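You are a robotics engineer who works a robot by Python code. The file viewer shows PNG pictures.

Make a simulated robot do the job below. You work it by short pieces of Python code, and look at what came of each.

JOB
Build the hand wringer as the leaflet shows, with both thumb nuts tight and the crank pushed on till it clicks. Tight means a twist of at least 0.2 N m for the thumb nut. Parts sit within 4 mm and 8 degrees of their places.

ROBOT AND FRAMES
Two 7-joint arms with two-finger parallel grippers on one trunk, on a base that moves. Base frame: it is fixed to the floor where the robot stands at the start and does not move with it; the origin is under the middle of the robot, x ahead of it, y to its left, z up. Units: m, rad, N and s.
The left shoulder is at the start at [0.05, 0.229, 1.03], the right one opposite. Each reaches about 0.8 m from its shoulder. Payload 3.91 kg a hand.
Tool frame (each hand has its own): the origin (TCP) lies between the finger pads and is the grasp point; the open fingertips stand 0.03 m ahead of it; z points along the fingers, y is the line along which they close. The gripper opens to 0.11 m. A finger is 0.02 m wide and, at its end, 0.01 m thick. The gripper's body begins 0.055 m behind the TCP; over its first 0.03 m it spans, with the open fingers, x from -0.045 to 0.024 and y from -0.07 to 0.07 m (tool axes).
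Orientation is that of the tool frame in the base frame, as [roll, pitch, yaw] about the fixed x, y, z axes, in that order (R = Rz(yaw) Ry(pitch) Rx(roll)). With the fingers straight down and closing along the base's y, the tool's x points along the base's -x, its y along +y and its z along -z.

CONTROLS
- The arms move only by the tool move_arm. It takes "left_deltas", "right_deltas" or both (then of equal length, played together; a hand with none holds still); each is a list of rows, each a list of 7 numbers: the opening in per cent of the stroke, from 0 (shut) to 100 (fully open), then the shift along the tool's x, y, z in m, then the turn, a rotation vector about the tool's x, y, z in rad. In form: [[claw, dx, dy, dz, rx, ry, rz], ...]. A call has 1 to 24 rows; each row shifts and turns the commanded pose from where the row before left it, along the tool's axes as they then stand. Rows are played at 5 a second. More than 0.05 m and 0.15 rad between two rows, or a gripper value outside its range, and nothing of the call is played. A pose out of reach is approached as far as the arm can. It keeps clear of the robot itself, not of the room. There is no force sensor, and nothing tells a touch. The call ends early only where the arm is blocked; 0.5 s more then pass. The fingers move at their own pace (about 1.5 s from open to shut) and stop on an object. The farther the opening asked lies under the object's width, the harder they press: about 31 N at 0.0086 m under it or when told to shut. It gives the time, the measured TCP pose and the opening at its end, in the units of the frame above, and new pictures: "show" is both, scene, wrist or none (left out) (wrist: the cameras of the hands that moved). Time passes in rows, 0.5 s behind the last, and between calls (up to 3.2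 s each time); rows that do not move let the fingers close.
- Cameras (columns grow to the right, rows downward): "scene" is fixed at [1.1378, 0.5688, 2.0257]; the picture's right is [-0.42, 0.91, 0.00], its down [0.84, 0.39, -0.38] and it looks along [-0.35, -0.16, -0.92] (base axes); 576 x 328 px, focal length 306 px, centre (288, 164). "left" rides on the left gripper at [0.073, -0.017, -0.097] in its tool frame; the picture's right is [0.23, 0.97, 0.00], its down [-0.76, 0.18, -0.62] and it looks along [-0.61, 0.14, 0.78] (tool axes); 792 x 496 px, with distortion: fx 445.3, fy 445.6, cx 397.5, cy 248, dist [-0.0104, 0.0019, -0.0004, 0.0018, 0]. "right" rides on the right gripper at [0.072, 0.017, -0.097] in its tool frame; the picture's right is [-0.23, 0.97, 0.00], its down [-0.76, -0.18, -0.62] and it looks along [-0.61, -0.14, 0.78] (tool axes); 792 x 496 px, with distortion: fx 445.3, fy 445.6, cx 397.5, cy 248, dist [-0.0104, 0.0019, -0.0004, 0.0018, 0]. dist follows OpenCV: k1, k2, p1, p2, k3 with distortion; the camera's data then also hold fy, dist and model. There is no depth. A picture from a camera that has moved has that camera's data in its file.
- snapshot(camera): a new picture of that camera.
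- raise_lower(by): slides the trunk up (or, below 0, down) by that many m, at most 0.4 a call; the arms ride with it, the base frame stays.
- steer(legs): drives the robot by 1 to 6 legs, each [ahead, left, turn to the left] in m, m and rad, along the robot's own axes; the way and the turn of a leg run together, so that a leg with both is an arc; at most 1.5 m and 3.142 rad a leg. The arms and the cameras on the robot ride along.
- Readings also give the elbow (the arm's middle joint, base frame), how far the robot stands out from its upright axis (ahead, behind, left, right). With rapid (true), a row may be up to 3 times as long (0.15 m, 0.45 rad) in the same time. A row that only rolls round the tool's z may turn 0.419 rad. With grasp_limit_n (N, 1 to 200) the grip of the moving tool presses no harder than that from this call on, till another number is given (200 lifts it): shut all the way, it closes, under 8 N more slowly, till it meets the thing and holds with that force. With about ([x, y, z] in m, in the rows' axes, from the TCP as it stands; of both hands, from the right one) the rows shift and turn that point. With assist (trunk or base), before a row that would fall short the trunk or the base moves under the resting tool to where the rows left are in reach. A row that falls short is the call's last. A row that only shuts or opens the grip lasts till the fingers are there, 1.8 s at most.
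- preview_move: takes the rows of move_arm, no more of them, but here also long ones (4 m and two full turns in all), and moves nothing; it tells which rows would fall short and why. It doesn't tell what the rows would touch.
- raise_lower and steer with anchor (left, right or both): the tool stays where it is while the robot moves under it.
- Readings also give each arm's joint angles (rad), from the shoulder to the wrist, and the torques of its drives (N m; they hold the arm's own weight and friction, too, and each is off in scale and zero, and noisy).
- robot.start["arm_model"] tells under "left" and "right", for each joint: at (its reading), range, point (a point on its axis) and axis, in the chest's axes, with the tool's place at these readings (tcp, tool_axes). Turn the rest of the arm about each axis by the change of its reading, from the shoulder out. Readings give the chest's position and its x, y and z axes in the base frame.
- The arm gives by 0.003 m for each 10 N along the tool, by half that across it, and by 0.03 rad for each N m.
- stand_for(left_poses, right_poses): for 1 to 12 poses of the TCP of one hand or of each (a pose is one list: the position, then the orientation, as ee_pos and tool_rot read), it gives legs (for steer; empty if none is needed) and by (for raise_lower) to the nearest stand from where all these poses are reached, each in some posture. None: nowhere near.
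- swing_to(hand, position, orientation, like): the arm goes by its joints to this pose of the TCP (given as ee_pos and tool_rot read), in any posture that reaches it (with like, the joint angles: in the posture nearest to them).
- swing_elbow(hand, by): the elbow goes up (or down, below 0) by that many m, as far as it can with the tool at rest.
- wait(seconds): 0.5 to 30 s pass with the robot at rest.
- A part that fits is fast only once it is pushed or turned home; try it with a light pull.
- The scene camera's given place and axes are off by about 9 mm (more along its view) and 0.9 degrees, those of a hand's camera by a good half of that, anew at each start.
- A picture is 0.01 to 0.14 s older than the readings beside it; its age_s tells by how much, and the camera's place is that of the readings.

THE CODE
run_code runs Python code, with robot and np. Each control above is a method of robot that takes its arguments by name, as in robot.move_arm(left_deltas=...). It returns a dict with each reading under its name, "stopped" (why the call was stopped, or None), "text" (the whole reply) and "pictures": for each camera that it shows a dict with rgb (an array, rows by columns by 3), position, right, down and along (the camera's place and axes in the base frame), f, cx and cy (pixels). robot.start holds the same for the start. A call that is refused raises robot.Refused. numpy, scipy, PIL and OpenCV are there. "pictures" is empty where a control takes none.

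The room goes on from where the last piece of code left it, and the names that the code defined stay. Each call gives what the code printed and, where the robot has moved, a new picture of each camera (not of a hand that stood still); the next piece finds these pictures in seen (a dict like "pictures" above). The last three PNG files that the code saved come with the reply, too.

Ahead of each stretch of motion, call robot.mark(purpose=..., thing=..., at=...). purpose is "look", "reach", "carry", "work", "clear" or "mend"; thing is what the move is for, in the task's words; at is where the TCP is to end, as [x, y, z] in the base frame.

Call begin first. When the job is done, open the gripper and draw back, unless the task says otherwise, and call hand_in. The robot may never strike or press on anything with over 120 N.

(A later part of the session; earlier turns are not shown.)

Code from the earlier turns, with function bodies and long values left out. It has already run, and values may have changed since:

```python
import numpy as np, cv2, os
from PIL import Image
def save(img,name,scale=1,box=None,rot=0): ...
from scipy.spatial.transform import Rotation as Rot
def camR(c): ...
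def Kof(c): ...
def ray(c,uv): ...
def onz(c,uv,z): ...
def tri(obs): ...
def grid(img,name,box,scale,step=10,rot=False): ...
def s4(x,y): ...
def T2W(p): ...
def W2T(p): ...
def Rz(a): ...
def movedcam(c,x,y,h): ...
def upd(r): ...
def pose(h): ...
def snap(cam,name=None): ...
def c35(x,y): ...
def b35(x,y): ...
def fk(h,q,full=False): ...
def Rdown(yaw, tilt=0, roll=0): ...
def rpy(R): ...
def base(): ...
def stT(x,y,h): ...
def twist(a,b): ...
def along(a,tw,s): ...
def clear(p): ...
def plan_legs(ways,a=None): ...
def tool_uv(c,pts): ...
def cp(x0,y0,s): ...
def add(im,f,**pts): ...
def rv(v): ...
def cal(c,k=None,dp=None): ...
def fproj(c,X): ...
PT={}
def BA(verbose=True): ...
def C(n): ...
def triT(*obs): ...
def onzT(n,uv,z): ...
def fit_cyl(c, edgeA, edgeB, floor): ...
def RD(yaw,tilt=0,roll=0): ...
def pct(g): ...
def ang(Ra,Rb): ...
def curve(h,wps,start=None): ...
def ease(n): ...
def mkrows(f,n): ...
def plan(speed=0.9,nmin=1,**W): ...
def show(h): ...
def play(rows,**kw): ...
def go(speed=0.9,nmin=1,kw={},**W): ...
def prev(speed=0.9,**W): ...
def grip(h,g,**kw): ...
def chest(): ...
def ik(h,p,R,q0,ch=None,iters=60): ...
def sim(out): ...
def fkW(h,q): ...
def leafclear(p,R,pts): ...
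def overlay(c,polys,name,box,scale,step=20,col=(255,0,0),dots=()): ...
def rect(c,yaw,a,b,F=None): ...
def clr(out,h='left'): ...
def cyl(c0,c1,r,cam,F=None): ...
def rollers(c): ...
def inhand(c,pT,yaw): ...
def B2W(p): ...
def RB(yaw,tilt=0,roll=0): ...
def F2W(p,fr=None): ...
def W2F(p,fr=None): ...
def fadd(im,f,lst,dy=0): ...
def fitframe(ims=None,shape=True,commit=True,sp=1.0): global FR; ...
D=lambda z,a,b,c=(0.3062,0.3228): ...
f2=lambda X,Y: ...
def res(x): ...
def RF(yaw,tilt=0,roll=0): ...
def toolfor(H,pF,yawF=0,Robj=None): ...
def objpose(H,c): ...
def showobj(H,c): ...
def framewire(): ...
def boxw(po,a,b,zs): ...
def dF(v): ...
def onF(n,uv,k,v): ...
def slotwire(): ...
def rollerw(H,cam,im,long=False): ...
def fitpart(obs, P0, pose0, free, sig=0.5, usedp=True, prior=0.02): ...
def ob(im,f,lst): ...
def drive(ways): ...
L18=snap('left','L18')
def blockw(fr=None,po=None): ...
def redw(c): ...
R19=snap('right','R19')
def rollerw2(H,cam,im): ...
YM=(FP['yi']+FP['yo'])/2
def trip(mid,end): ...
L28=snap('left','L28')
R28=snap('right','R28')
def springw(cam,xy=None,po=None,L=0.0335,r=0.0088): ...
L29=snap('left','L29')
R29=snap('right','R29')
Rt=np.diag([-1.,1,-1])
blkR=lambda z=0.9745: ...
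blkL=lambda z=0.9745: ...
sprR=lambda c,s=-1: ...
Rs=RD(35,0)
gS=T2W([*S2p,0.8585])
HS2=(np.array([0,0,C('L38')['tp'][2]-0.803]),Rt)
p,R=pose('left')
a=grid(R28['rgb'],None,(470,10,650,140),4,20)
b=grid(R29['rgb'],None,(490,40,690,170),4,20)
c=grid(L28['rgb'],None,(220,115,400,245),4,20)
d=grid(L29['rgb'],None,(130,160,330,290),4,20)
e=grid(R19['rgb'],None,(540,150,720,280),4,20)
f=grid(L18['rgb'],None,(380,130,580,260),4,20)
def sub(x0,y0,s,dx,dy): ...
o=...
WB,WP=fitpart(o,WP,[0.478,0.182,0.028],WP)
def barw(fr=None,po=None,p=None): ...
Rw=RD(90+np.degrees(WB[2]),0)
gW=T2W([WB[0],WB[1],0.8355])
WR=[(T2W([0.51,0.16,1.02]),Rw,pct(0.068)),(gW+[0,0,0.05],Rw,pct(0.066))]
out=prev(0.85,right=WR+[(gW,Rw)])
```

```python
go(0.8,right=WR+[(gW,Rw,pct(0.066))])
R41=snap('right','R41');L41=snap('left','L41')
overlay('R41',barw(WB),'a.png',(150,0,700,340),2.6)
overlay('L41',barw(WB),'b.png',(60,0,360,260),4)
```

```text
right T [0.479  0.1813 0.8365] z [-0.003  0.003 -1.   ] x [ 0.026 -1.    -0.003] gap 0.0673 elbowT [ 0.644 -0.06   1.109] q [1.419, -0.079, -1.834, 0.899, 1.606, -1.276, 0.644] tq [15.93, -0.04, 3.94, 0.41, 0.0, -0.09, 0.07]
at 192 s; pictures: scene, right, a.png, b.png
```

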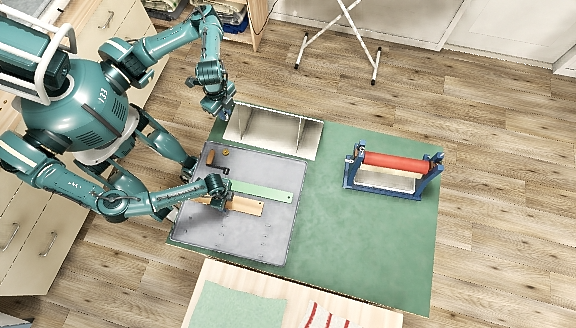

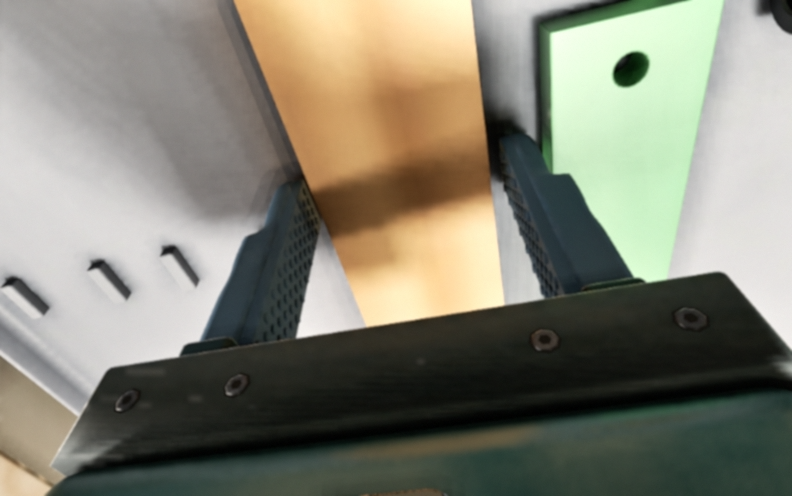

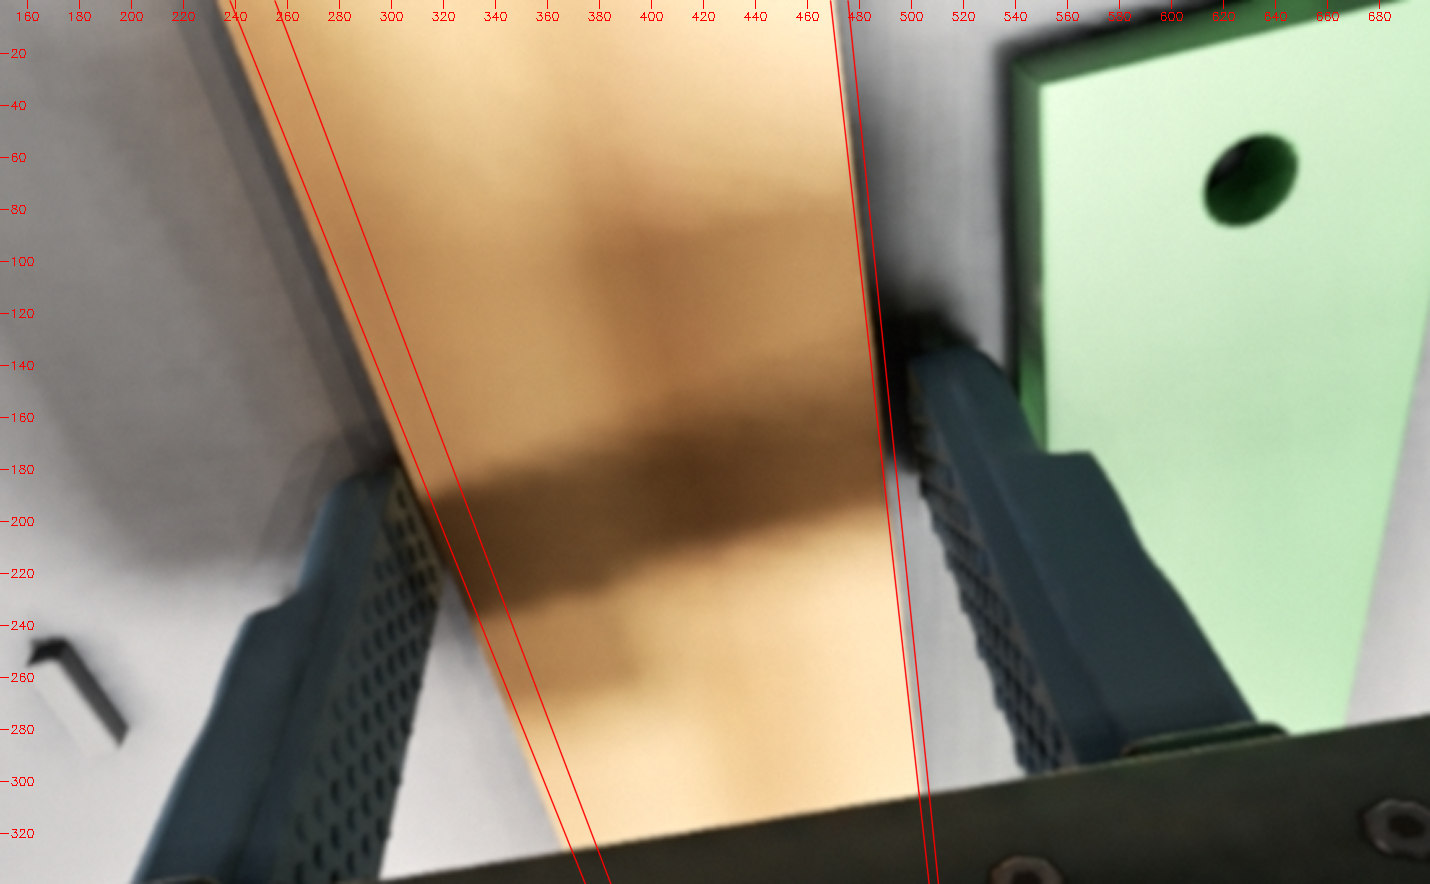

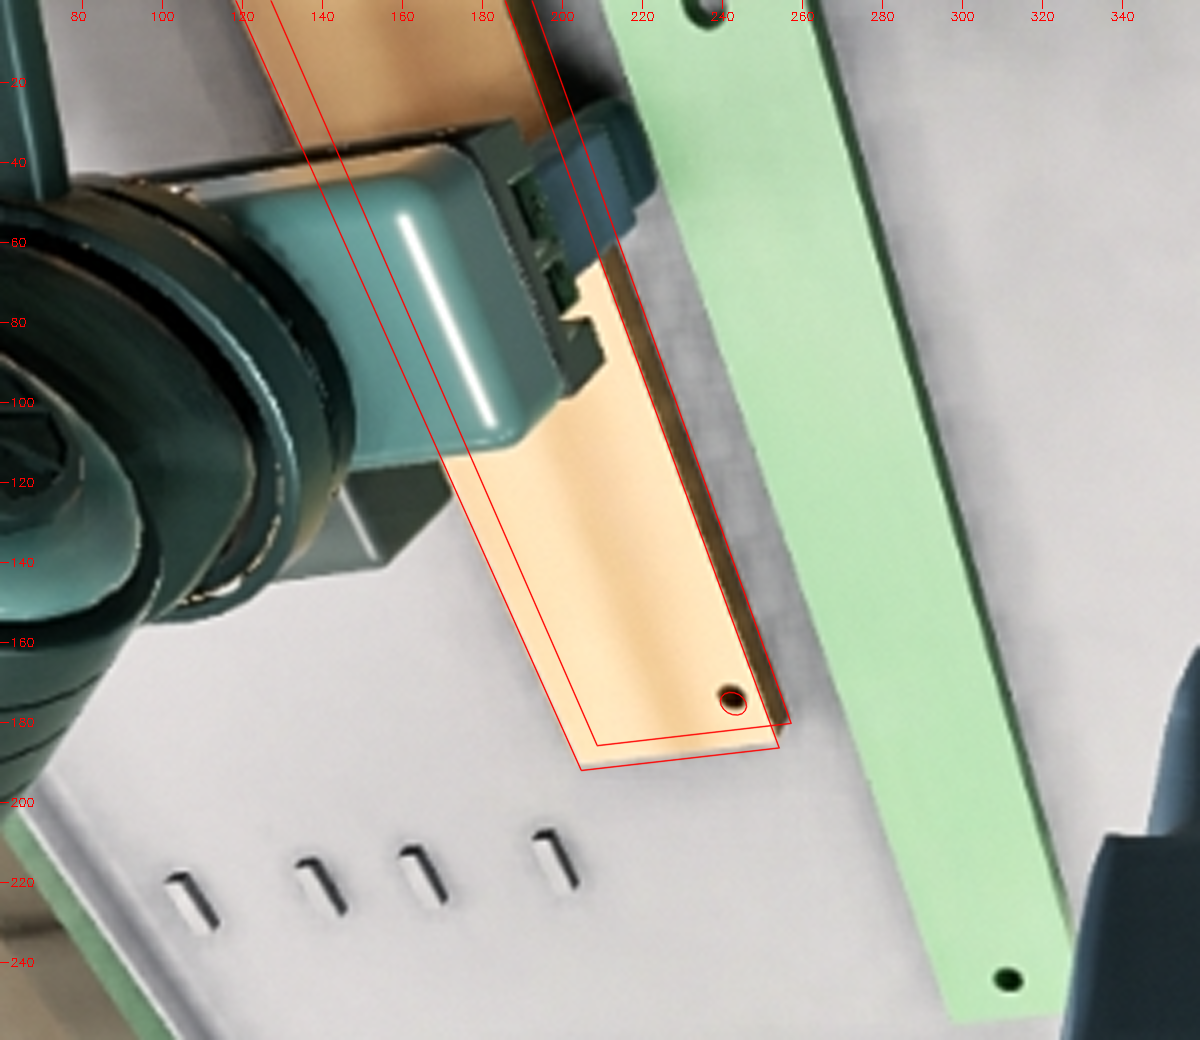

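```python
grip('right',0)
R42=snap('right','R42')
g_=onzT('R42',(630.5,68.7),0.814);print(g_,W2T(PT['gh1']))
HBar=inhand('R42',[WB[0],WB[1],WP['z0']],np.degrees(WB[2]));print(HBar)
robot.mark(purpose='carry',thing='second spring and top bar',at=[float(x) for x in F2W([0,YM,1.062])])
p,R=pose('right')
WR=[(p+[0,0,0.05],R),(B2W([0.50,-0.04,1.02]),RB(35,0)),(B2W([0.46,-0.17,1.15]),RB(90,0))]
go(right=WR)
R43=snap('right','R43')
trip(stT(-0.32,-0.31,np.radians(32)),stT(-0.34,0.735,np.radians(4.3)))
show('left');show('right')
L44=snap('left','L44');R44=snap('right','R44')
overlay('R42',barw(po=objpose(HBar,'R42')),'a.png',(150,0,700,340),2.6)
overlay('L44',framewire()+blkL(),'b.png',(0,0,500,330),3)
```

```text
right T [0.4781 0.18   0.8378] z [-0.003  0.004 -1.   ] x [ 0.028 -1.    -0.004] gap 0.0575 elbowT [ 0.646 -0.057  1.111] q [1.421, -0.077, -1.833, 0.901, 1.606, -1.278, 0.646] tq [15.12, -0.76, 4.23, -0.01, -0.01, -0.05, 0.02]
[0.4077 0.1523 0.814 ] [0.4082 0.1528 0.814 ]
(array([-0.0015, -0.0005,  0.0348]), array([[ 0.0013, -1.    , -0.004 ],
       [-1.    , -0.0013,  0.0026],
       [-0.0026,  0.004 , -1.    ]]))
right T [0.6616 0.0521 1.1474] z [-0.001 -0.002 -1.   ] x [ 0.949 -0.315 -0.   ] gap 0.0575 elbowT [ 0.827 -0.186  1.259] q [1.943, 0.653, -1.529, 1.599, 1.883, -1.826, -0.574] tq [13.54, -0.92, 5.72, -1.32, -0.01, -0.13, 0.08]
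leg [-0.408  0.556 -0.691] clear table/cab [0.333 0.479]
at [-0.3236 -0.3294] 32.8 clock 201.8
leg [ 0.326  1.025 -0.497] clear table/cab [0.34  0.531]
at [-0.3479  0.7308] 5.2 clock 211.1
left T [0.0768 1.0114 1.159 ] z [-0.003  0.001 -1.   ] x [-0.996 -0.084  0.003] gap 0.0168 elbowT [-0.14   1.196  1.26 ] q [2.023, 0.843, -1.593, 1.655, 1.906, -1.859, 0.852] tq [10.98, -1.87, 5.54, -1.69, 0.07, 0.1, -0.03]
right T [0.1277 0.6012 1.149 ] z [-0.002 -0.001 -1.   ] x [ 0.082 -0.997  0.001] gap 0.0575 elbowT [-0.026  0.356  1.257] q [1.943, 0.653, -1.529, 1.599, 1.881, -1.826, -0.571] tq [13.42, -0.44, 5.27, -1.22, 0.05, -0.11, 0.01]
at 211 s; pictures: scene, right, left, a.png, b.png
```

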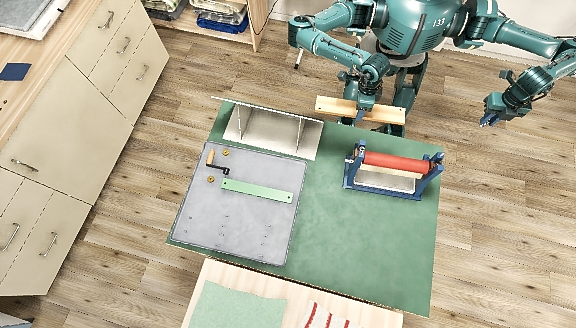

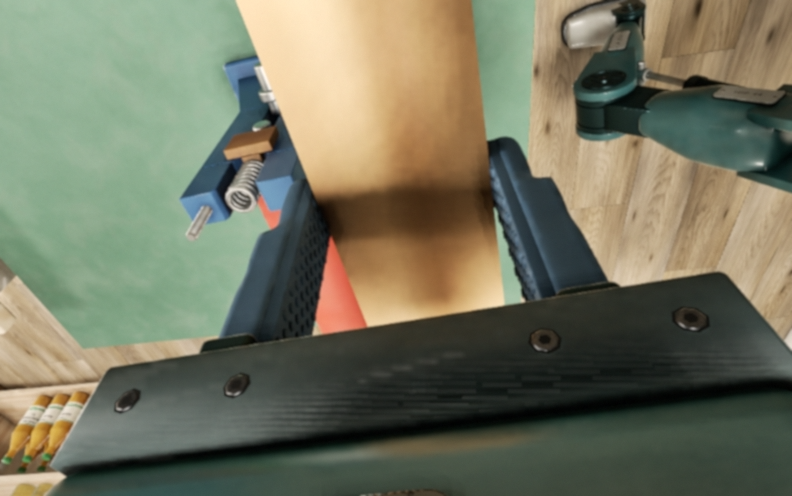

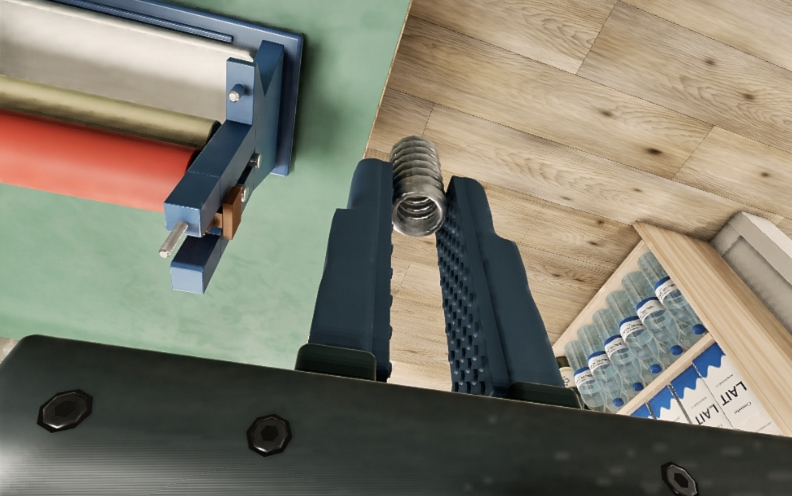

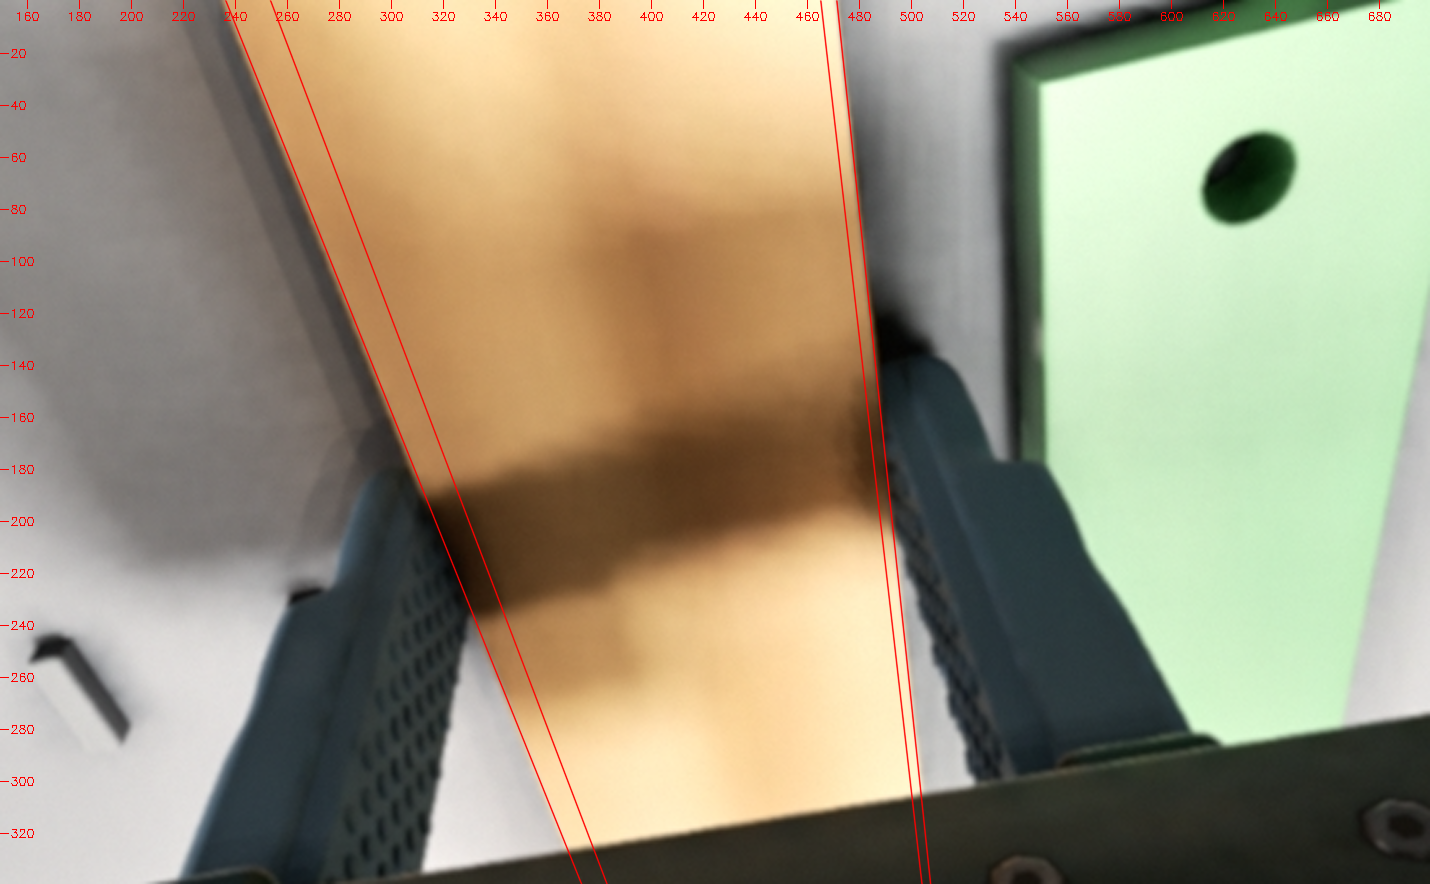

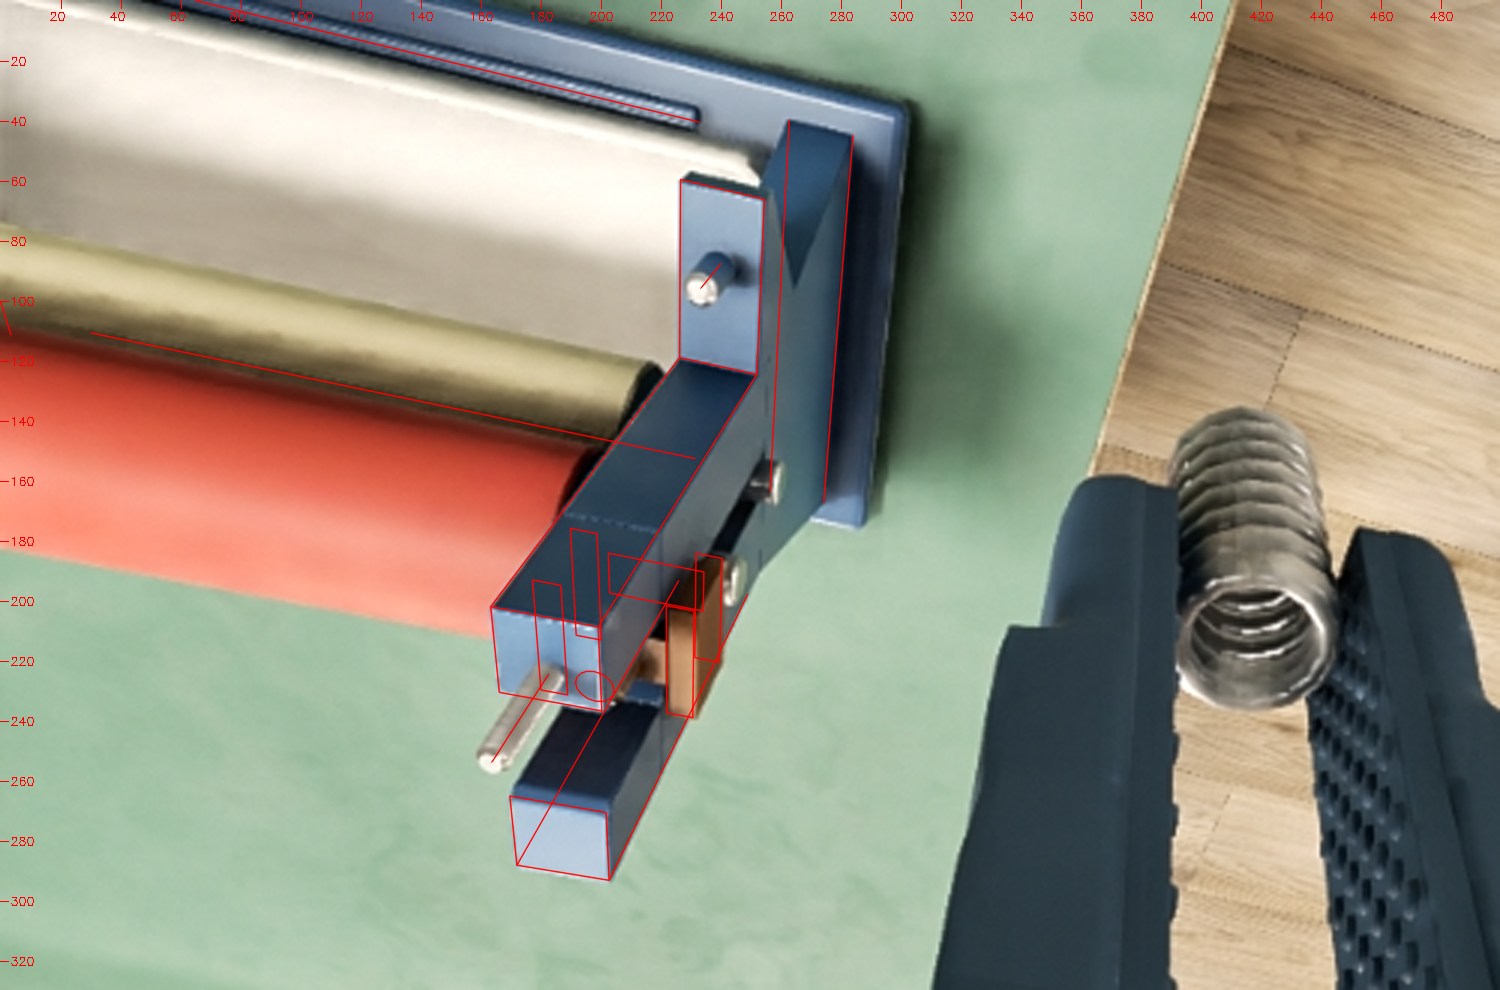

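```python
HS2=(np.array([0.0005,0,0.0536]),Rt)
s1,RSp=toolfor(HS2,[0,YM,1.085]);s2,_=toolfor(HS2,[0,YM,1.054])
go(0.7,left=[(s1,RSp),(s2,RSp)]);showobj(HS2,'left')
L45=snap('left','L45')
overlay('L45',framewire()+blkL()+springw(C('L45'),po=objpose(HS2,'L45')),'a.png',(340,20,500,250),6,10)
```

```text
left T [0.2057 0.9126 1.1087] z [-0.     0.003 -1.   ] x [-0.997 -0.075  0.   ] gap 0.0168 elbowT [-0.044  1.071  1.247] q [1.855, 0.344, -1.634, 1.059, 1.785, -1.735, 0.709] tq [15.15, -0.39, 5.03, -1.19, 0.04, 0.16, -0.02]
obj F [-0.0013  0.1342  1.0551] rpy deg [0.15 0.   0.01]
at 214 s; pictures: scene, left, a.png
```

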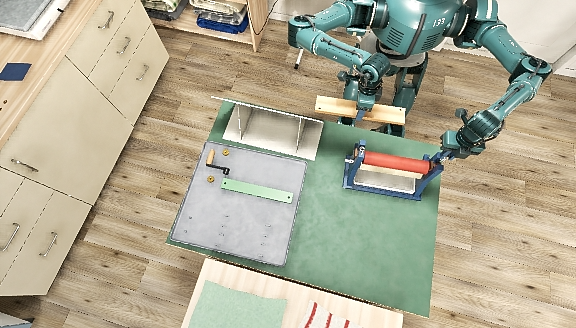

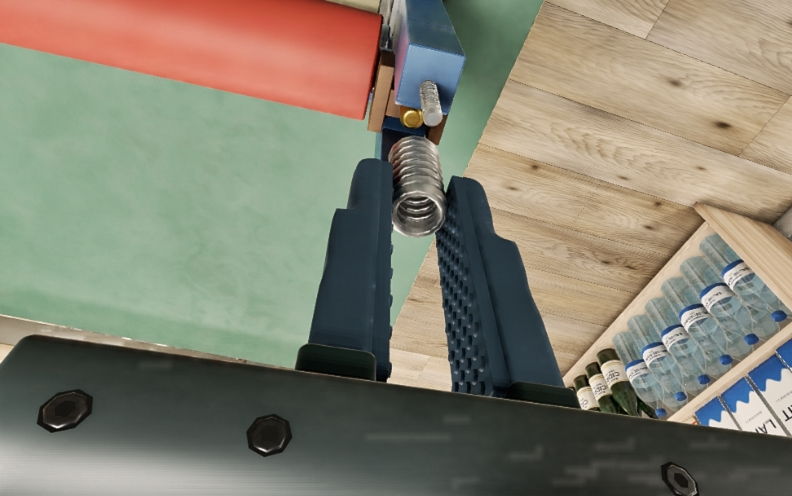

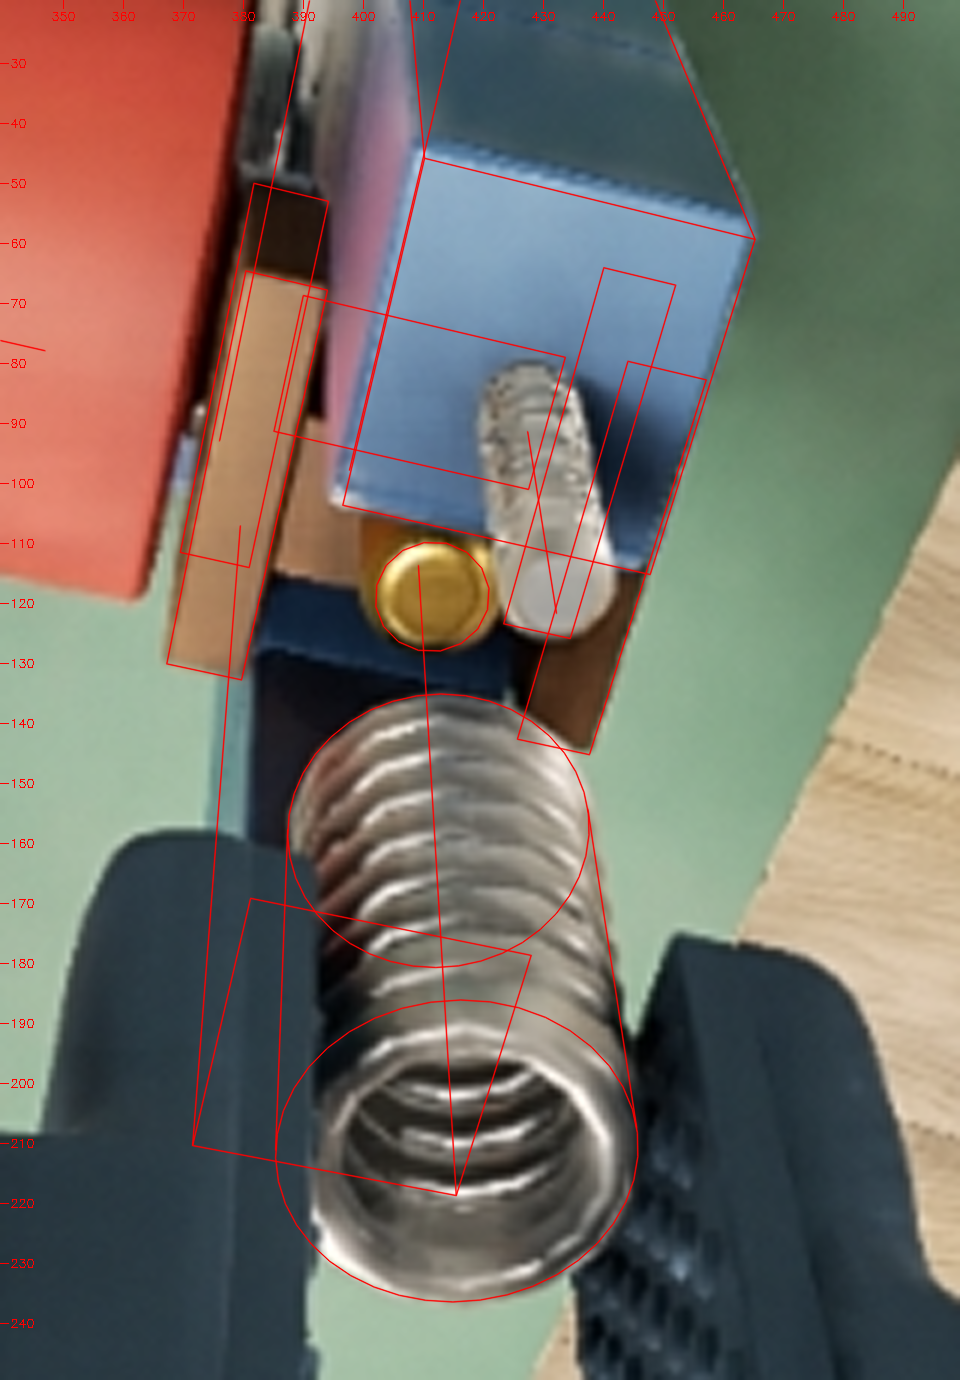

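```python
p,R=pose('left')
go(0.25,left=[(p+dF([0.001,0.0006,-0.01]),R),(p+dF([0.001,0.0006,-0.0495]),R)]);showobj(HS2,'left')
L46=snap('left','L46')
overlay('L46',framewire()+blkL()+springw(C('L46'),po=objpose(HS2,'L46')),'a.png',(340,60,500,290),5,10)
```

```text
left T [0.2072 0.9156 1.0569] z [-0.     0.003 -1.   ] x [-0.997 -0.075  0.   ] gap 0.0168 elbowT [-0.042  1.08   1.222] q [1.792, 0.375, -1.679, 1.124, 1.765, -1.639, 0.731] tq [14.63, 0.55, 5.15, -0.96, -0.15, 0.12, 0.01]
obj F [0.0005 0.137  1.0033] rpy deg [0.15 0.   0.01]
at 215 s; pictures: scene, left, a.png
```

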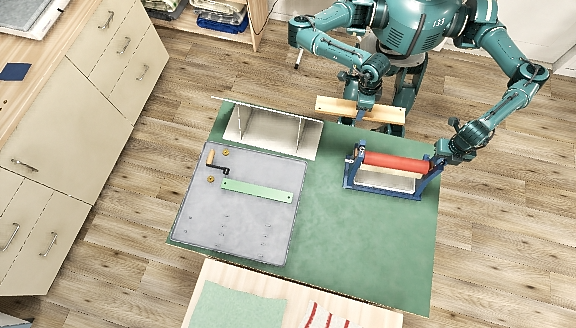

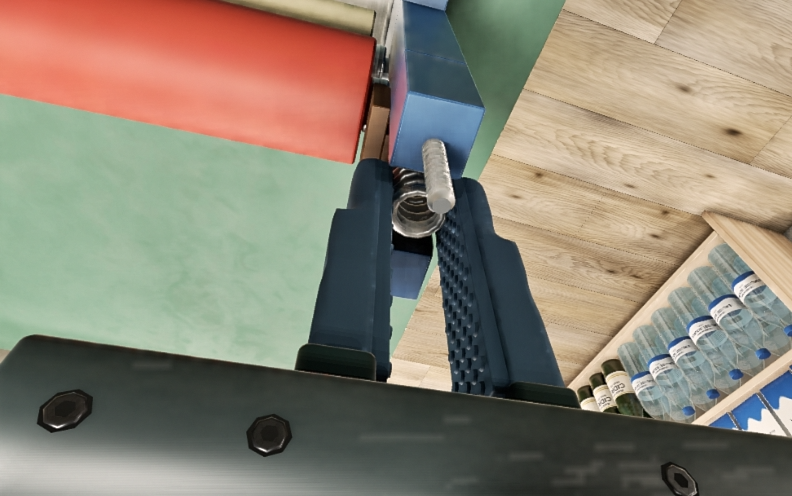

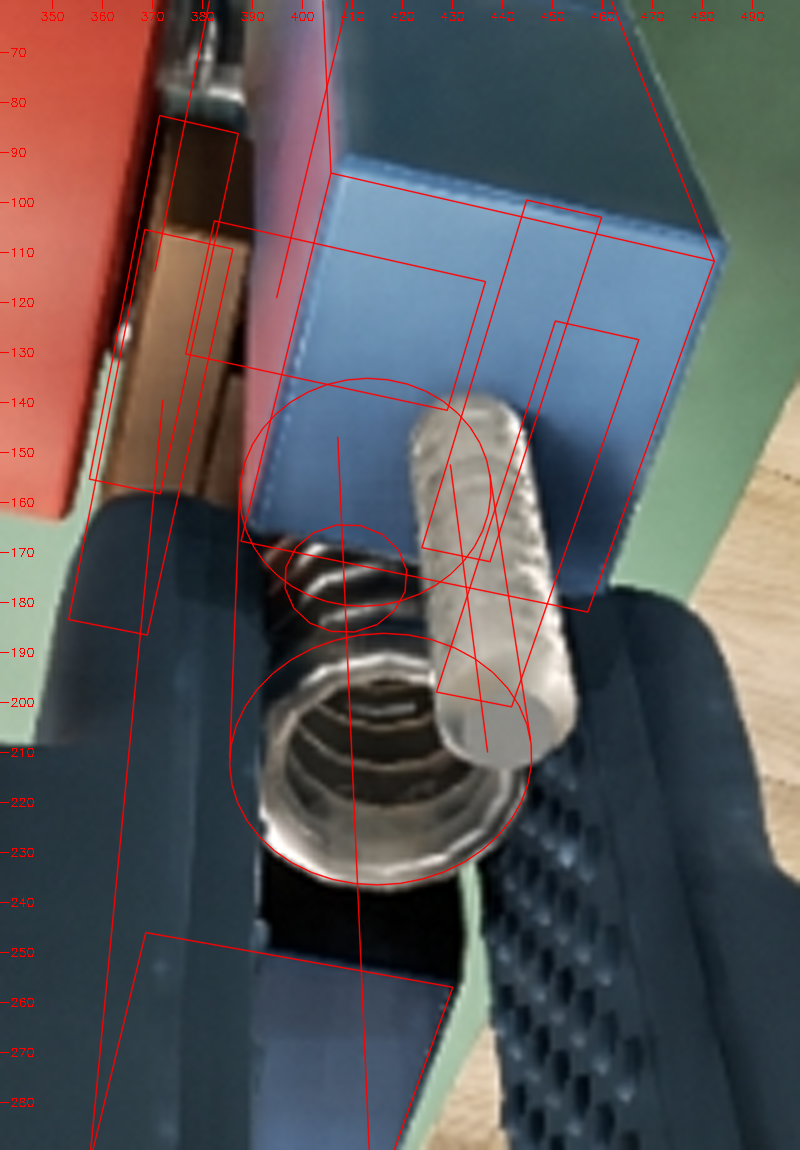

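```python
robot.mark(purpose='clear',thing='second spring',at=[float(x) for x in F2W([-0.005,0.175,1.155])])
grip('left',pct(0.028))
p,R=pose('left')
go(left=[(p+[0,0,0.045],R),(F2W([-0.005,0.175,1.155]),RF(0,0),pct(0.08))])
L47=snap('left','L47')
HBar=(np.array([-0.001,0.0,0.0342]),np.array([[0,-1,0],[-1,0,0],[0,0,-1.]])@Rot.from_euler('x',0.0).as_matrix())
HBar=(HBar[0],rv([0,0.003,0])@HBar[1]);print(HBar[1])
robot.mark(purpose='carry',thing='top bar',at=[float(x) for x in toolfor(HBar,[0,0,1.04])[0]])
w0,RBar=toolfor(HBar,[-0.03,-0.05,1.09]);w1,_=toolfor(HBar,[0,0,1.078]);w2,_=toolfor(HBar,[0,0,1.071])
go(0.7,right=[(w0,RBar),(w1,RBar),(w2,RBar)]);showobj(HBar,'right')
L48=snap('left','L48');R48=snap('right','R48')
overlay('L47',framewire()+blkL()+sprR(C('L47'),1),'a.png',(200,0,420,200),6,10)
overlay('L48',framewire()+barw(po=objpose(HBar,'R48')),'b.png',(0,0,420,200),3.6,10)
overlay('R48',framewire()+barw(po=objpose(HBar,'R48')),'c.png',(150,0,700,340),2.6)
```

```text
left T [0.2073 0.9158 1.0567] z [-0.     0.003 -1.   ] x [-0.997 -0.075  0.   ] gap 0.0276 elbowT [-0.041  1.084  1.223] q [1.791, 0.375, -1.679, 1.124, 1.765, -1.639, 0.731] tq [15.07, -0.62, 5.23, -1.09, 0.09, 0.11, -0.04]
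left T [0.2004 0.9523 1.1545] z [ 0.002 -0.007 -1.   ] x [-0.997 -0.074 -0.001] gap 0.08 elbowT [-0.054  1.089  1.264] q [1.943, 0.401, -1.628, 1.018, 1.824, -1.819, 0.625] tq [15.05, -0.24, 4.91, -0.89, -0.02, 0.03, 0.04]
[[ 0.    -1.    -0.003]
 [-1.     0.     0.   ]
 [ 0.     0.003 -1.   ]]
right T [0.2167 0.7784 1.1043] z [ 0.003  0.001 -1.   ] x [ 0.074 -0.997 -0.001] gap 0.0575 elbowT [0.018 0.562 1.238] q [1.822, -0.03, -1.569, 0.759, 1.747, -1.745, -0.749] tq [16.94, 2.08, 4.16, -0.45, 0.01, -0.07, 0.02]
obj F [0.0003 0.0004 1.0701] rpy deg [-0.11 -0.15 -0.04]
at 219 s; pictures: scene, right, left, a.png, b.png, c.png
```

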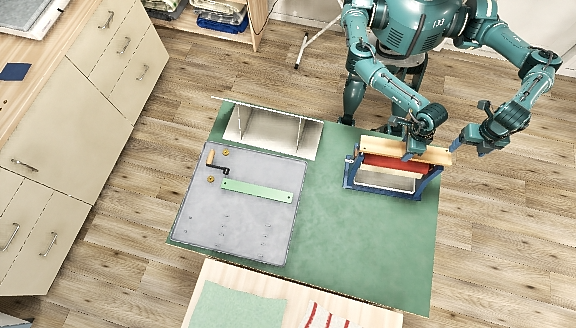

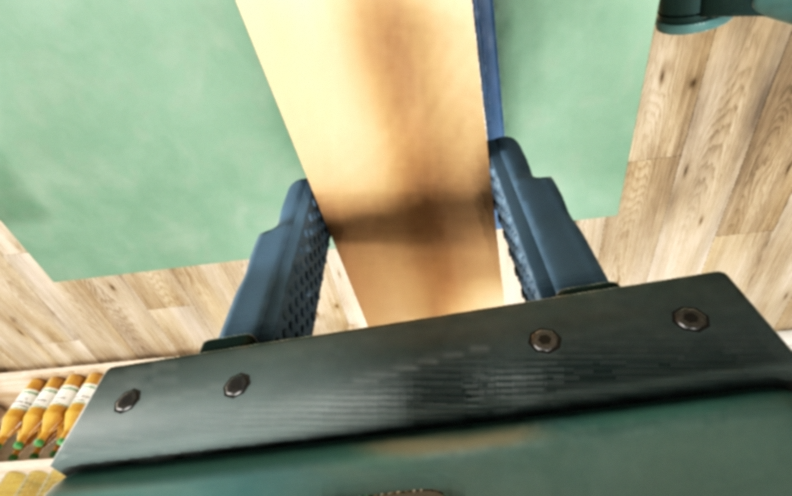

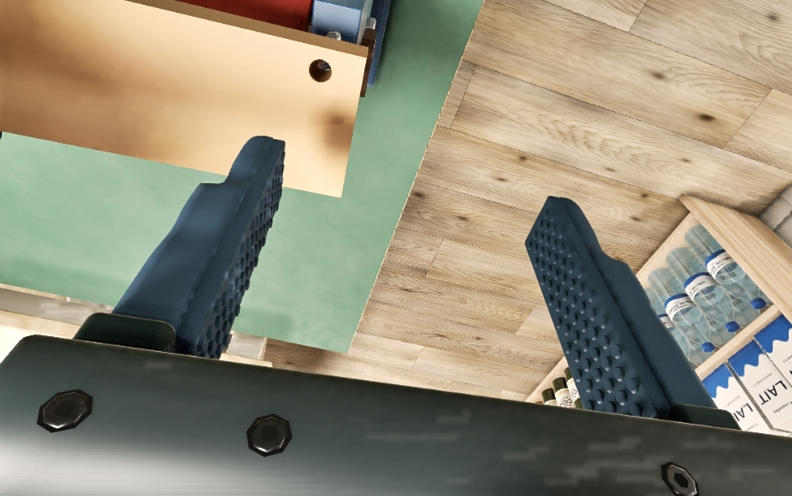

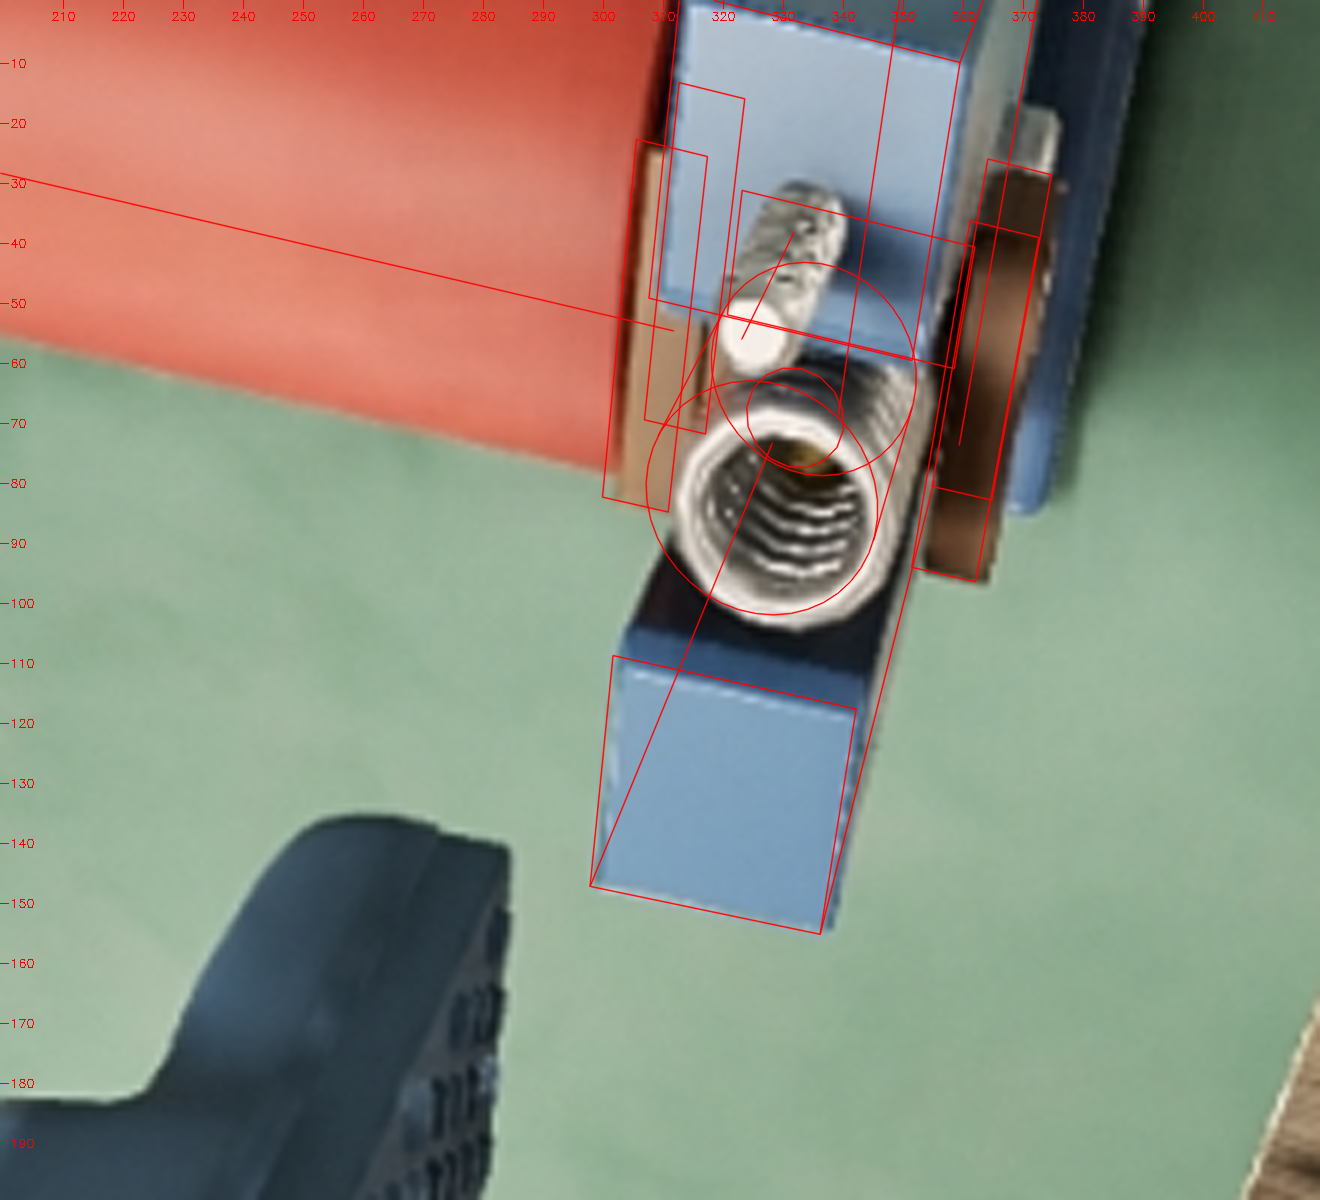

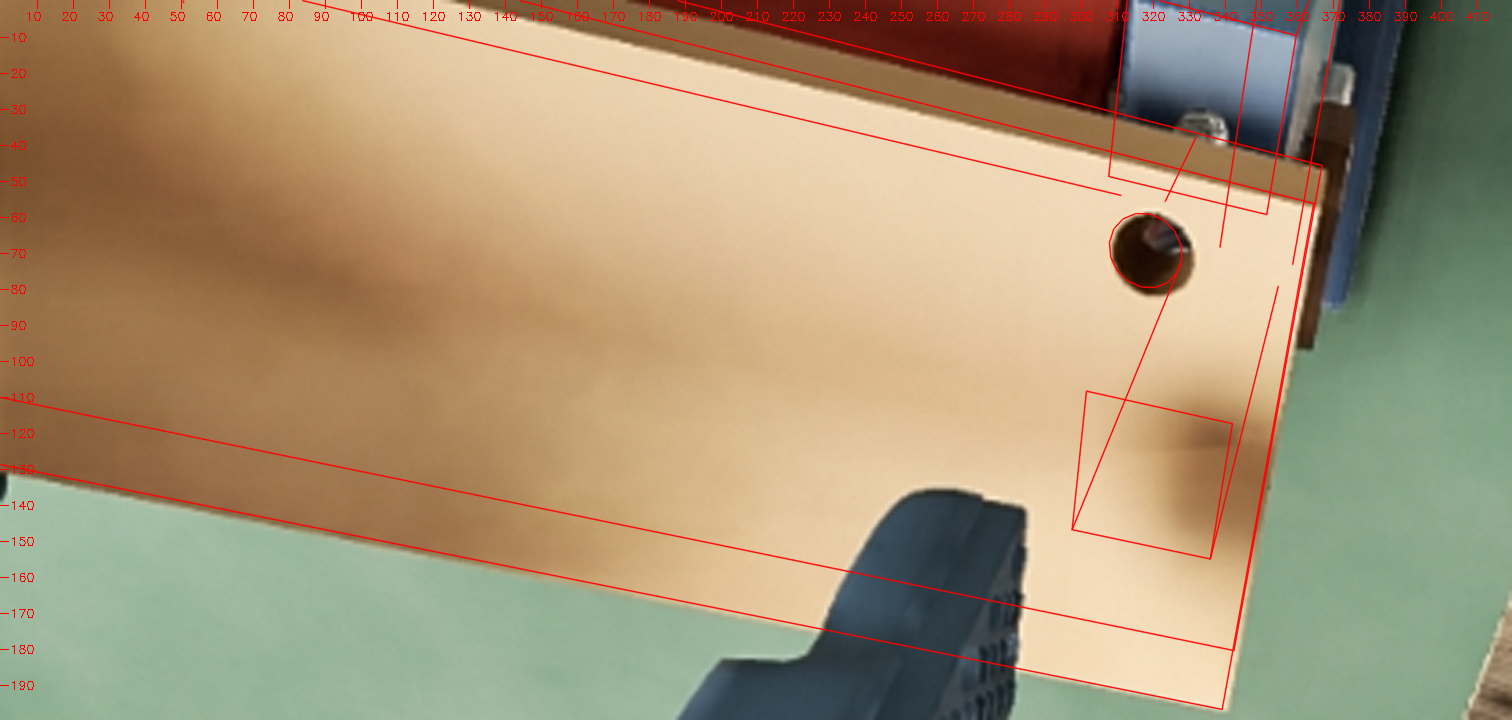

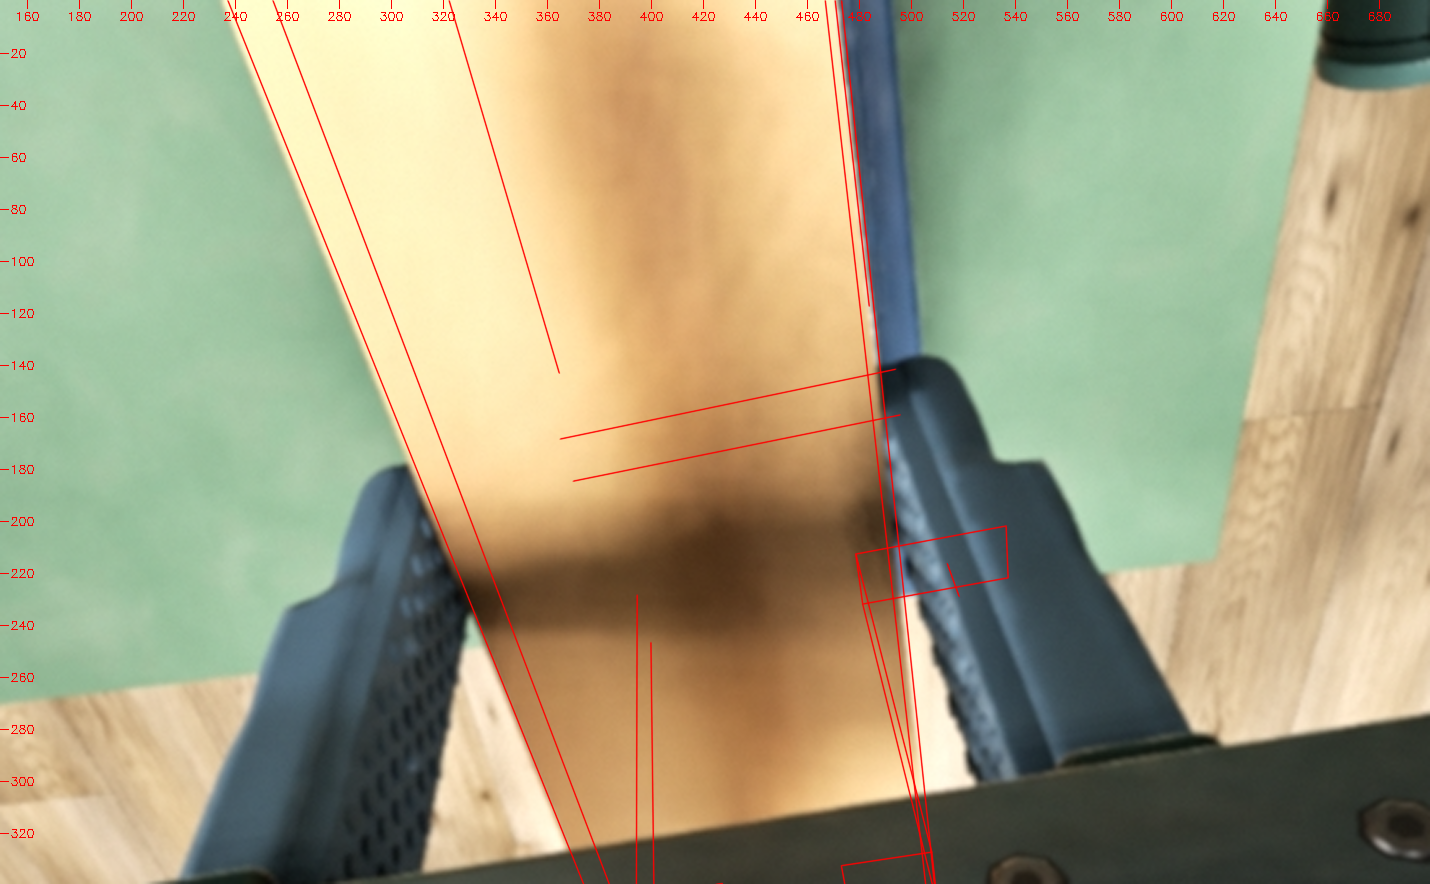

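```python
p,R=pose('right')
go(0.15,right=[(p+dF([-0.0002,-0.0004,-0.0125]),R)]);showobj(HBar,'right')
L49=snap('left','L49');R49=snap('right','R49')
overlay('L49',framewire()+barw(po=objpose(HBar,'R49')),'b.png',(0,0,420,200),3.6,10)
```

```text
right T [0.2156 0.7771 1.0921] z [ 0.003  0.001 -1.   ] x [ 0.074 -0.997 -0.001] gap 0.0575 elbowT [0.017 0.555 1.237] q [1.801, -0.01, -1.592, 0.801, 1.752, -1.712, -0.731] tq [16.33, 1.15, 4.1, -0.64, -0.05, -0.14, -0.01]
obj F [-0.0009 -0.0008  1.0579] rpy deg [-0.11 -0.15 -0.04]
at 220 s; pictures: scene, right, b.png
```

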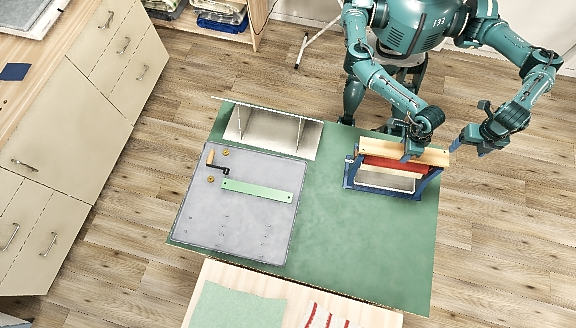

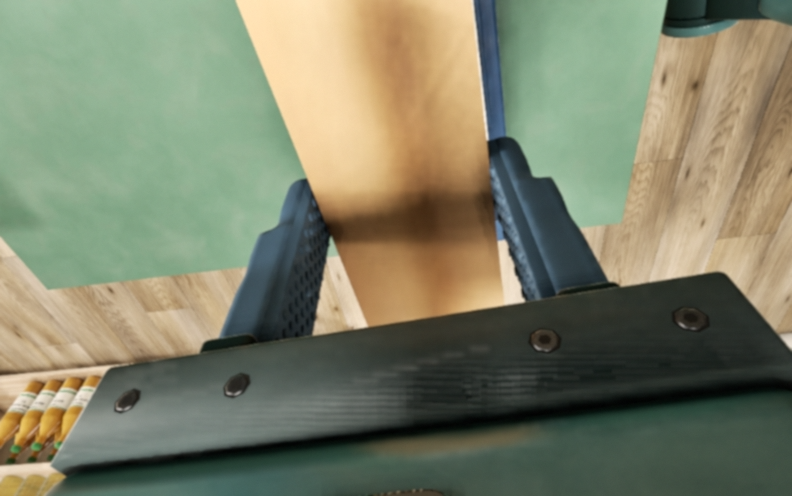

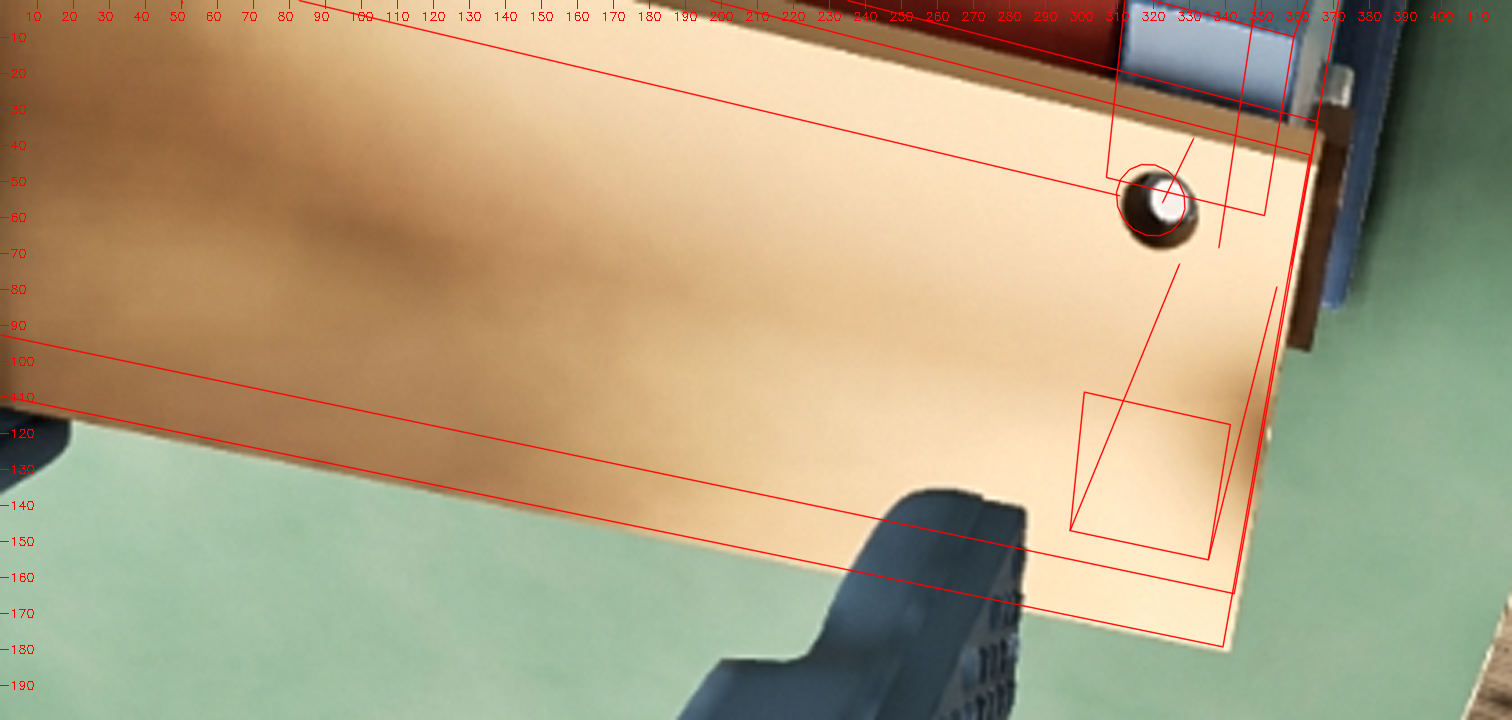

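```python
p,R=pose('right')
go(0.15,right=[(p+dF([0,0,-0.0178]),R)]);showobj(HBar,'right')
L50=snap('left','L50');R50=snap('right','R50')
overlay('L50',framewire()+barw(po=objpose(HBar,'R50')),'b.png',(0,0,420,200),3.6,10)
```

```text
right T [0.2141 0.7781 1.0749] z [ 0.002  0.003 -1.   ] x [ 0.074 -0.997 -0.003] gap 0.0575 elbowT [0.023 0.548 1.227] q [1.773, 0.005, -1.593, 0.84, 1.737, -1.684, -0.714] tq [15.97, 1.1, 3.7, -0.53, -0.15, -0.27, -0.02]
obj F [-0.0023  0.0004  1.0407] rpy deg [ 0.   -0.15 -0.04]
at 220 s; pictures: scene, right, b.png
```

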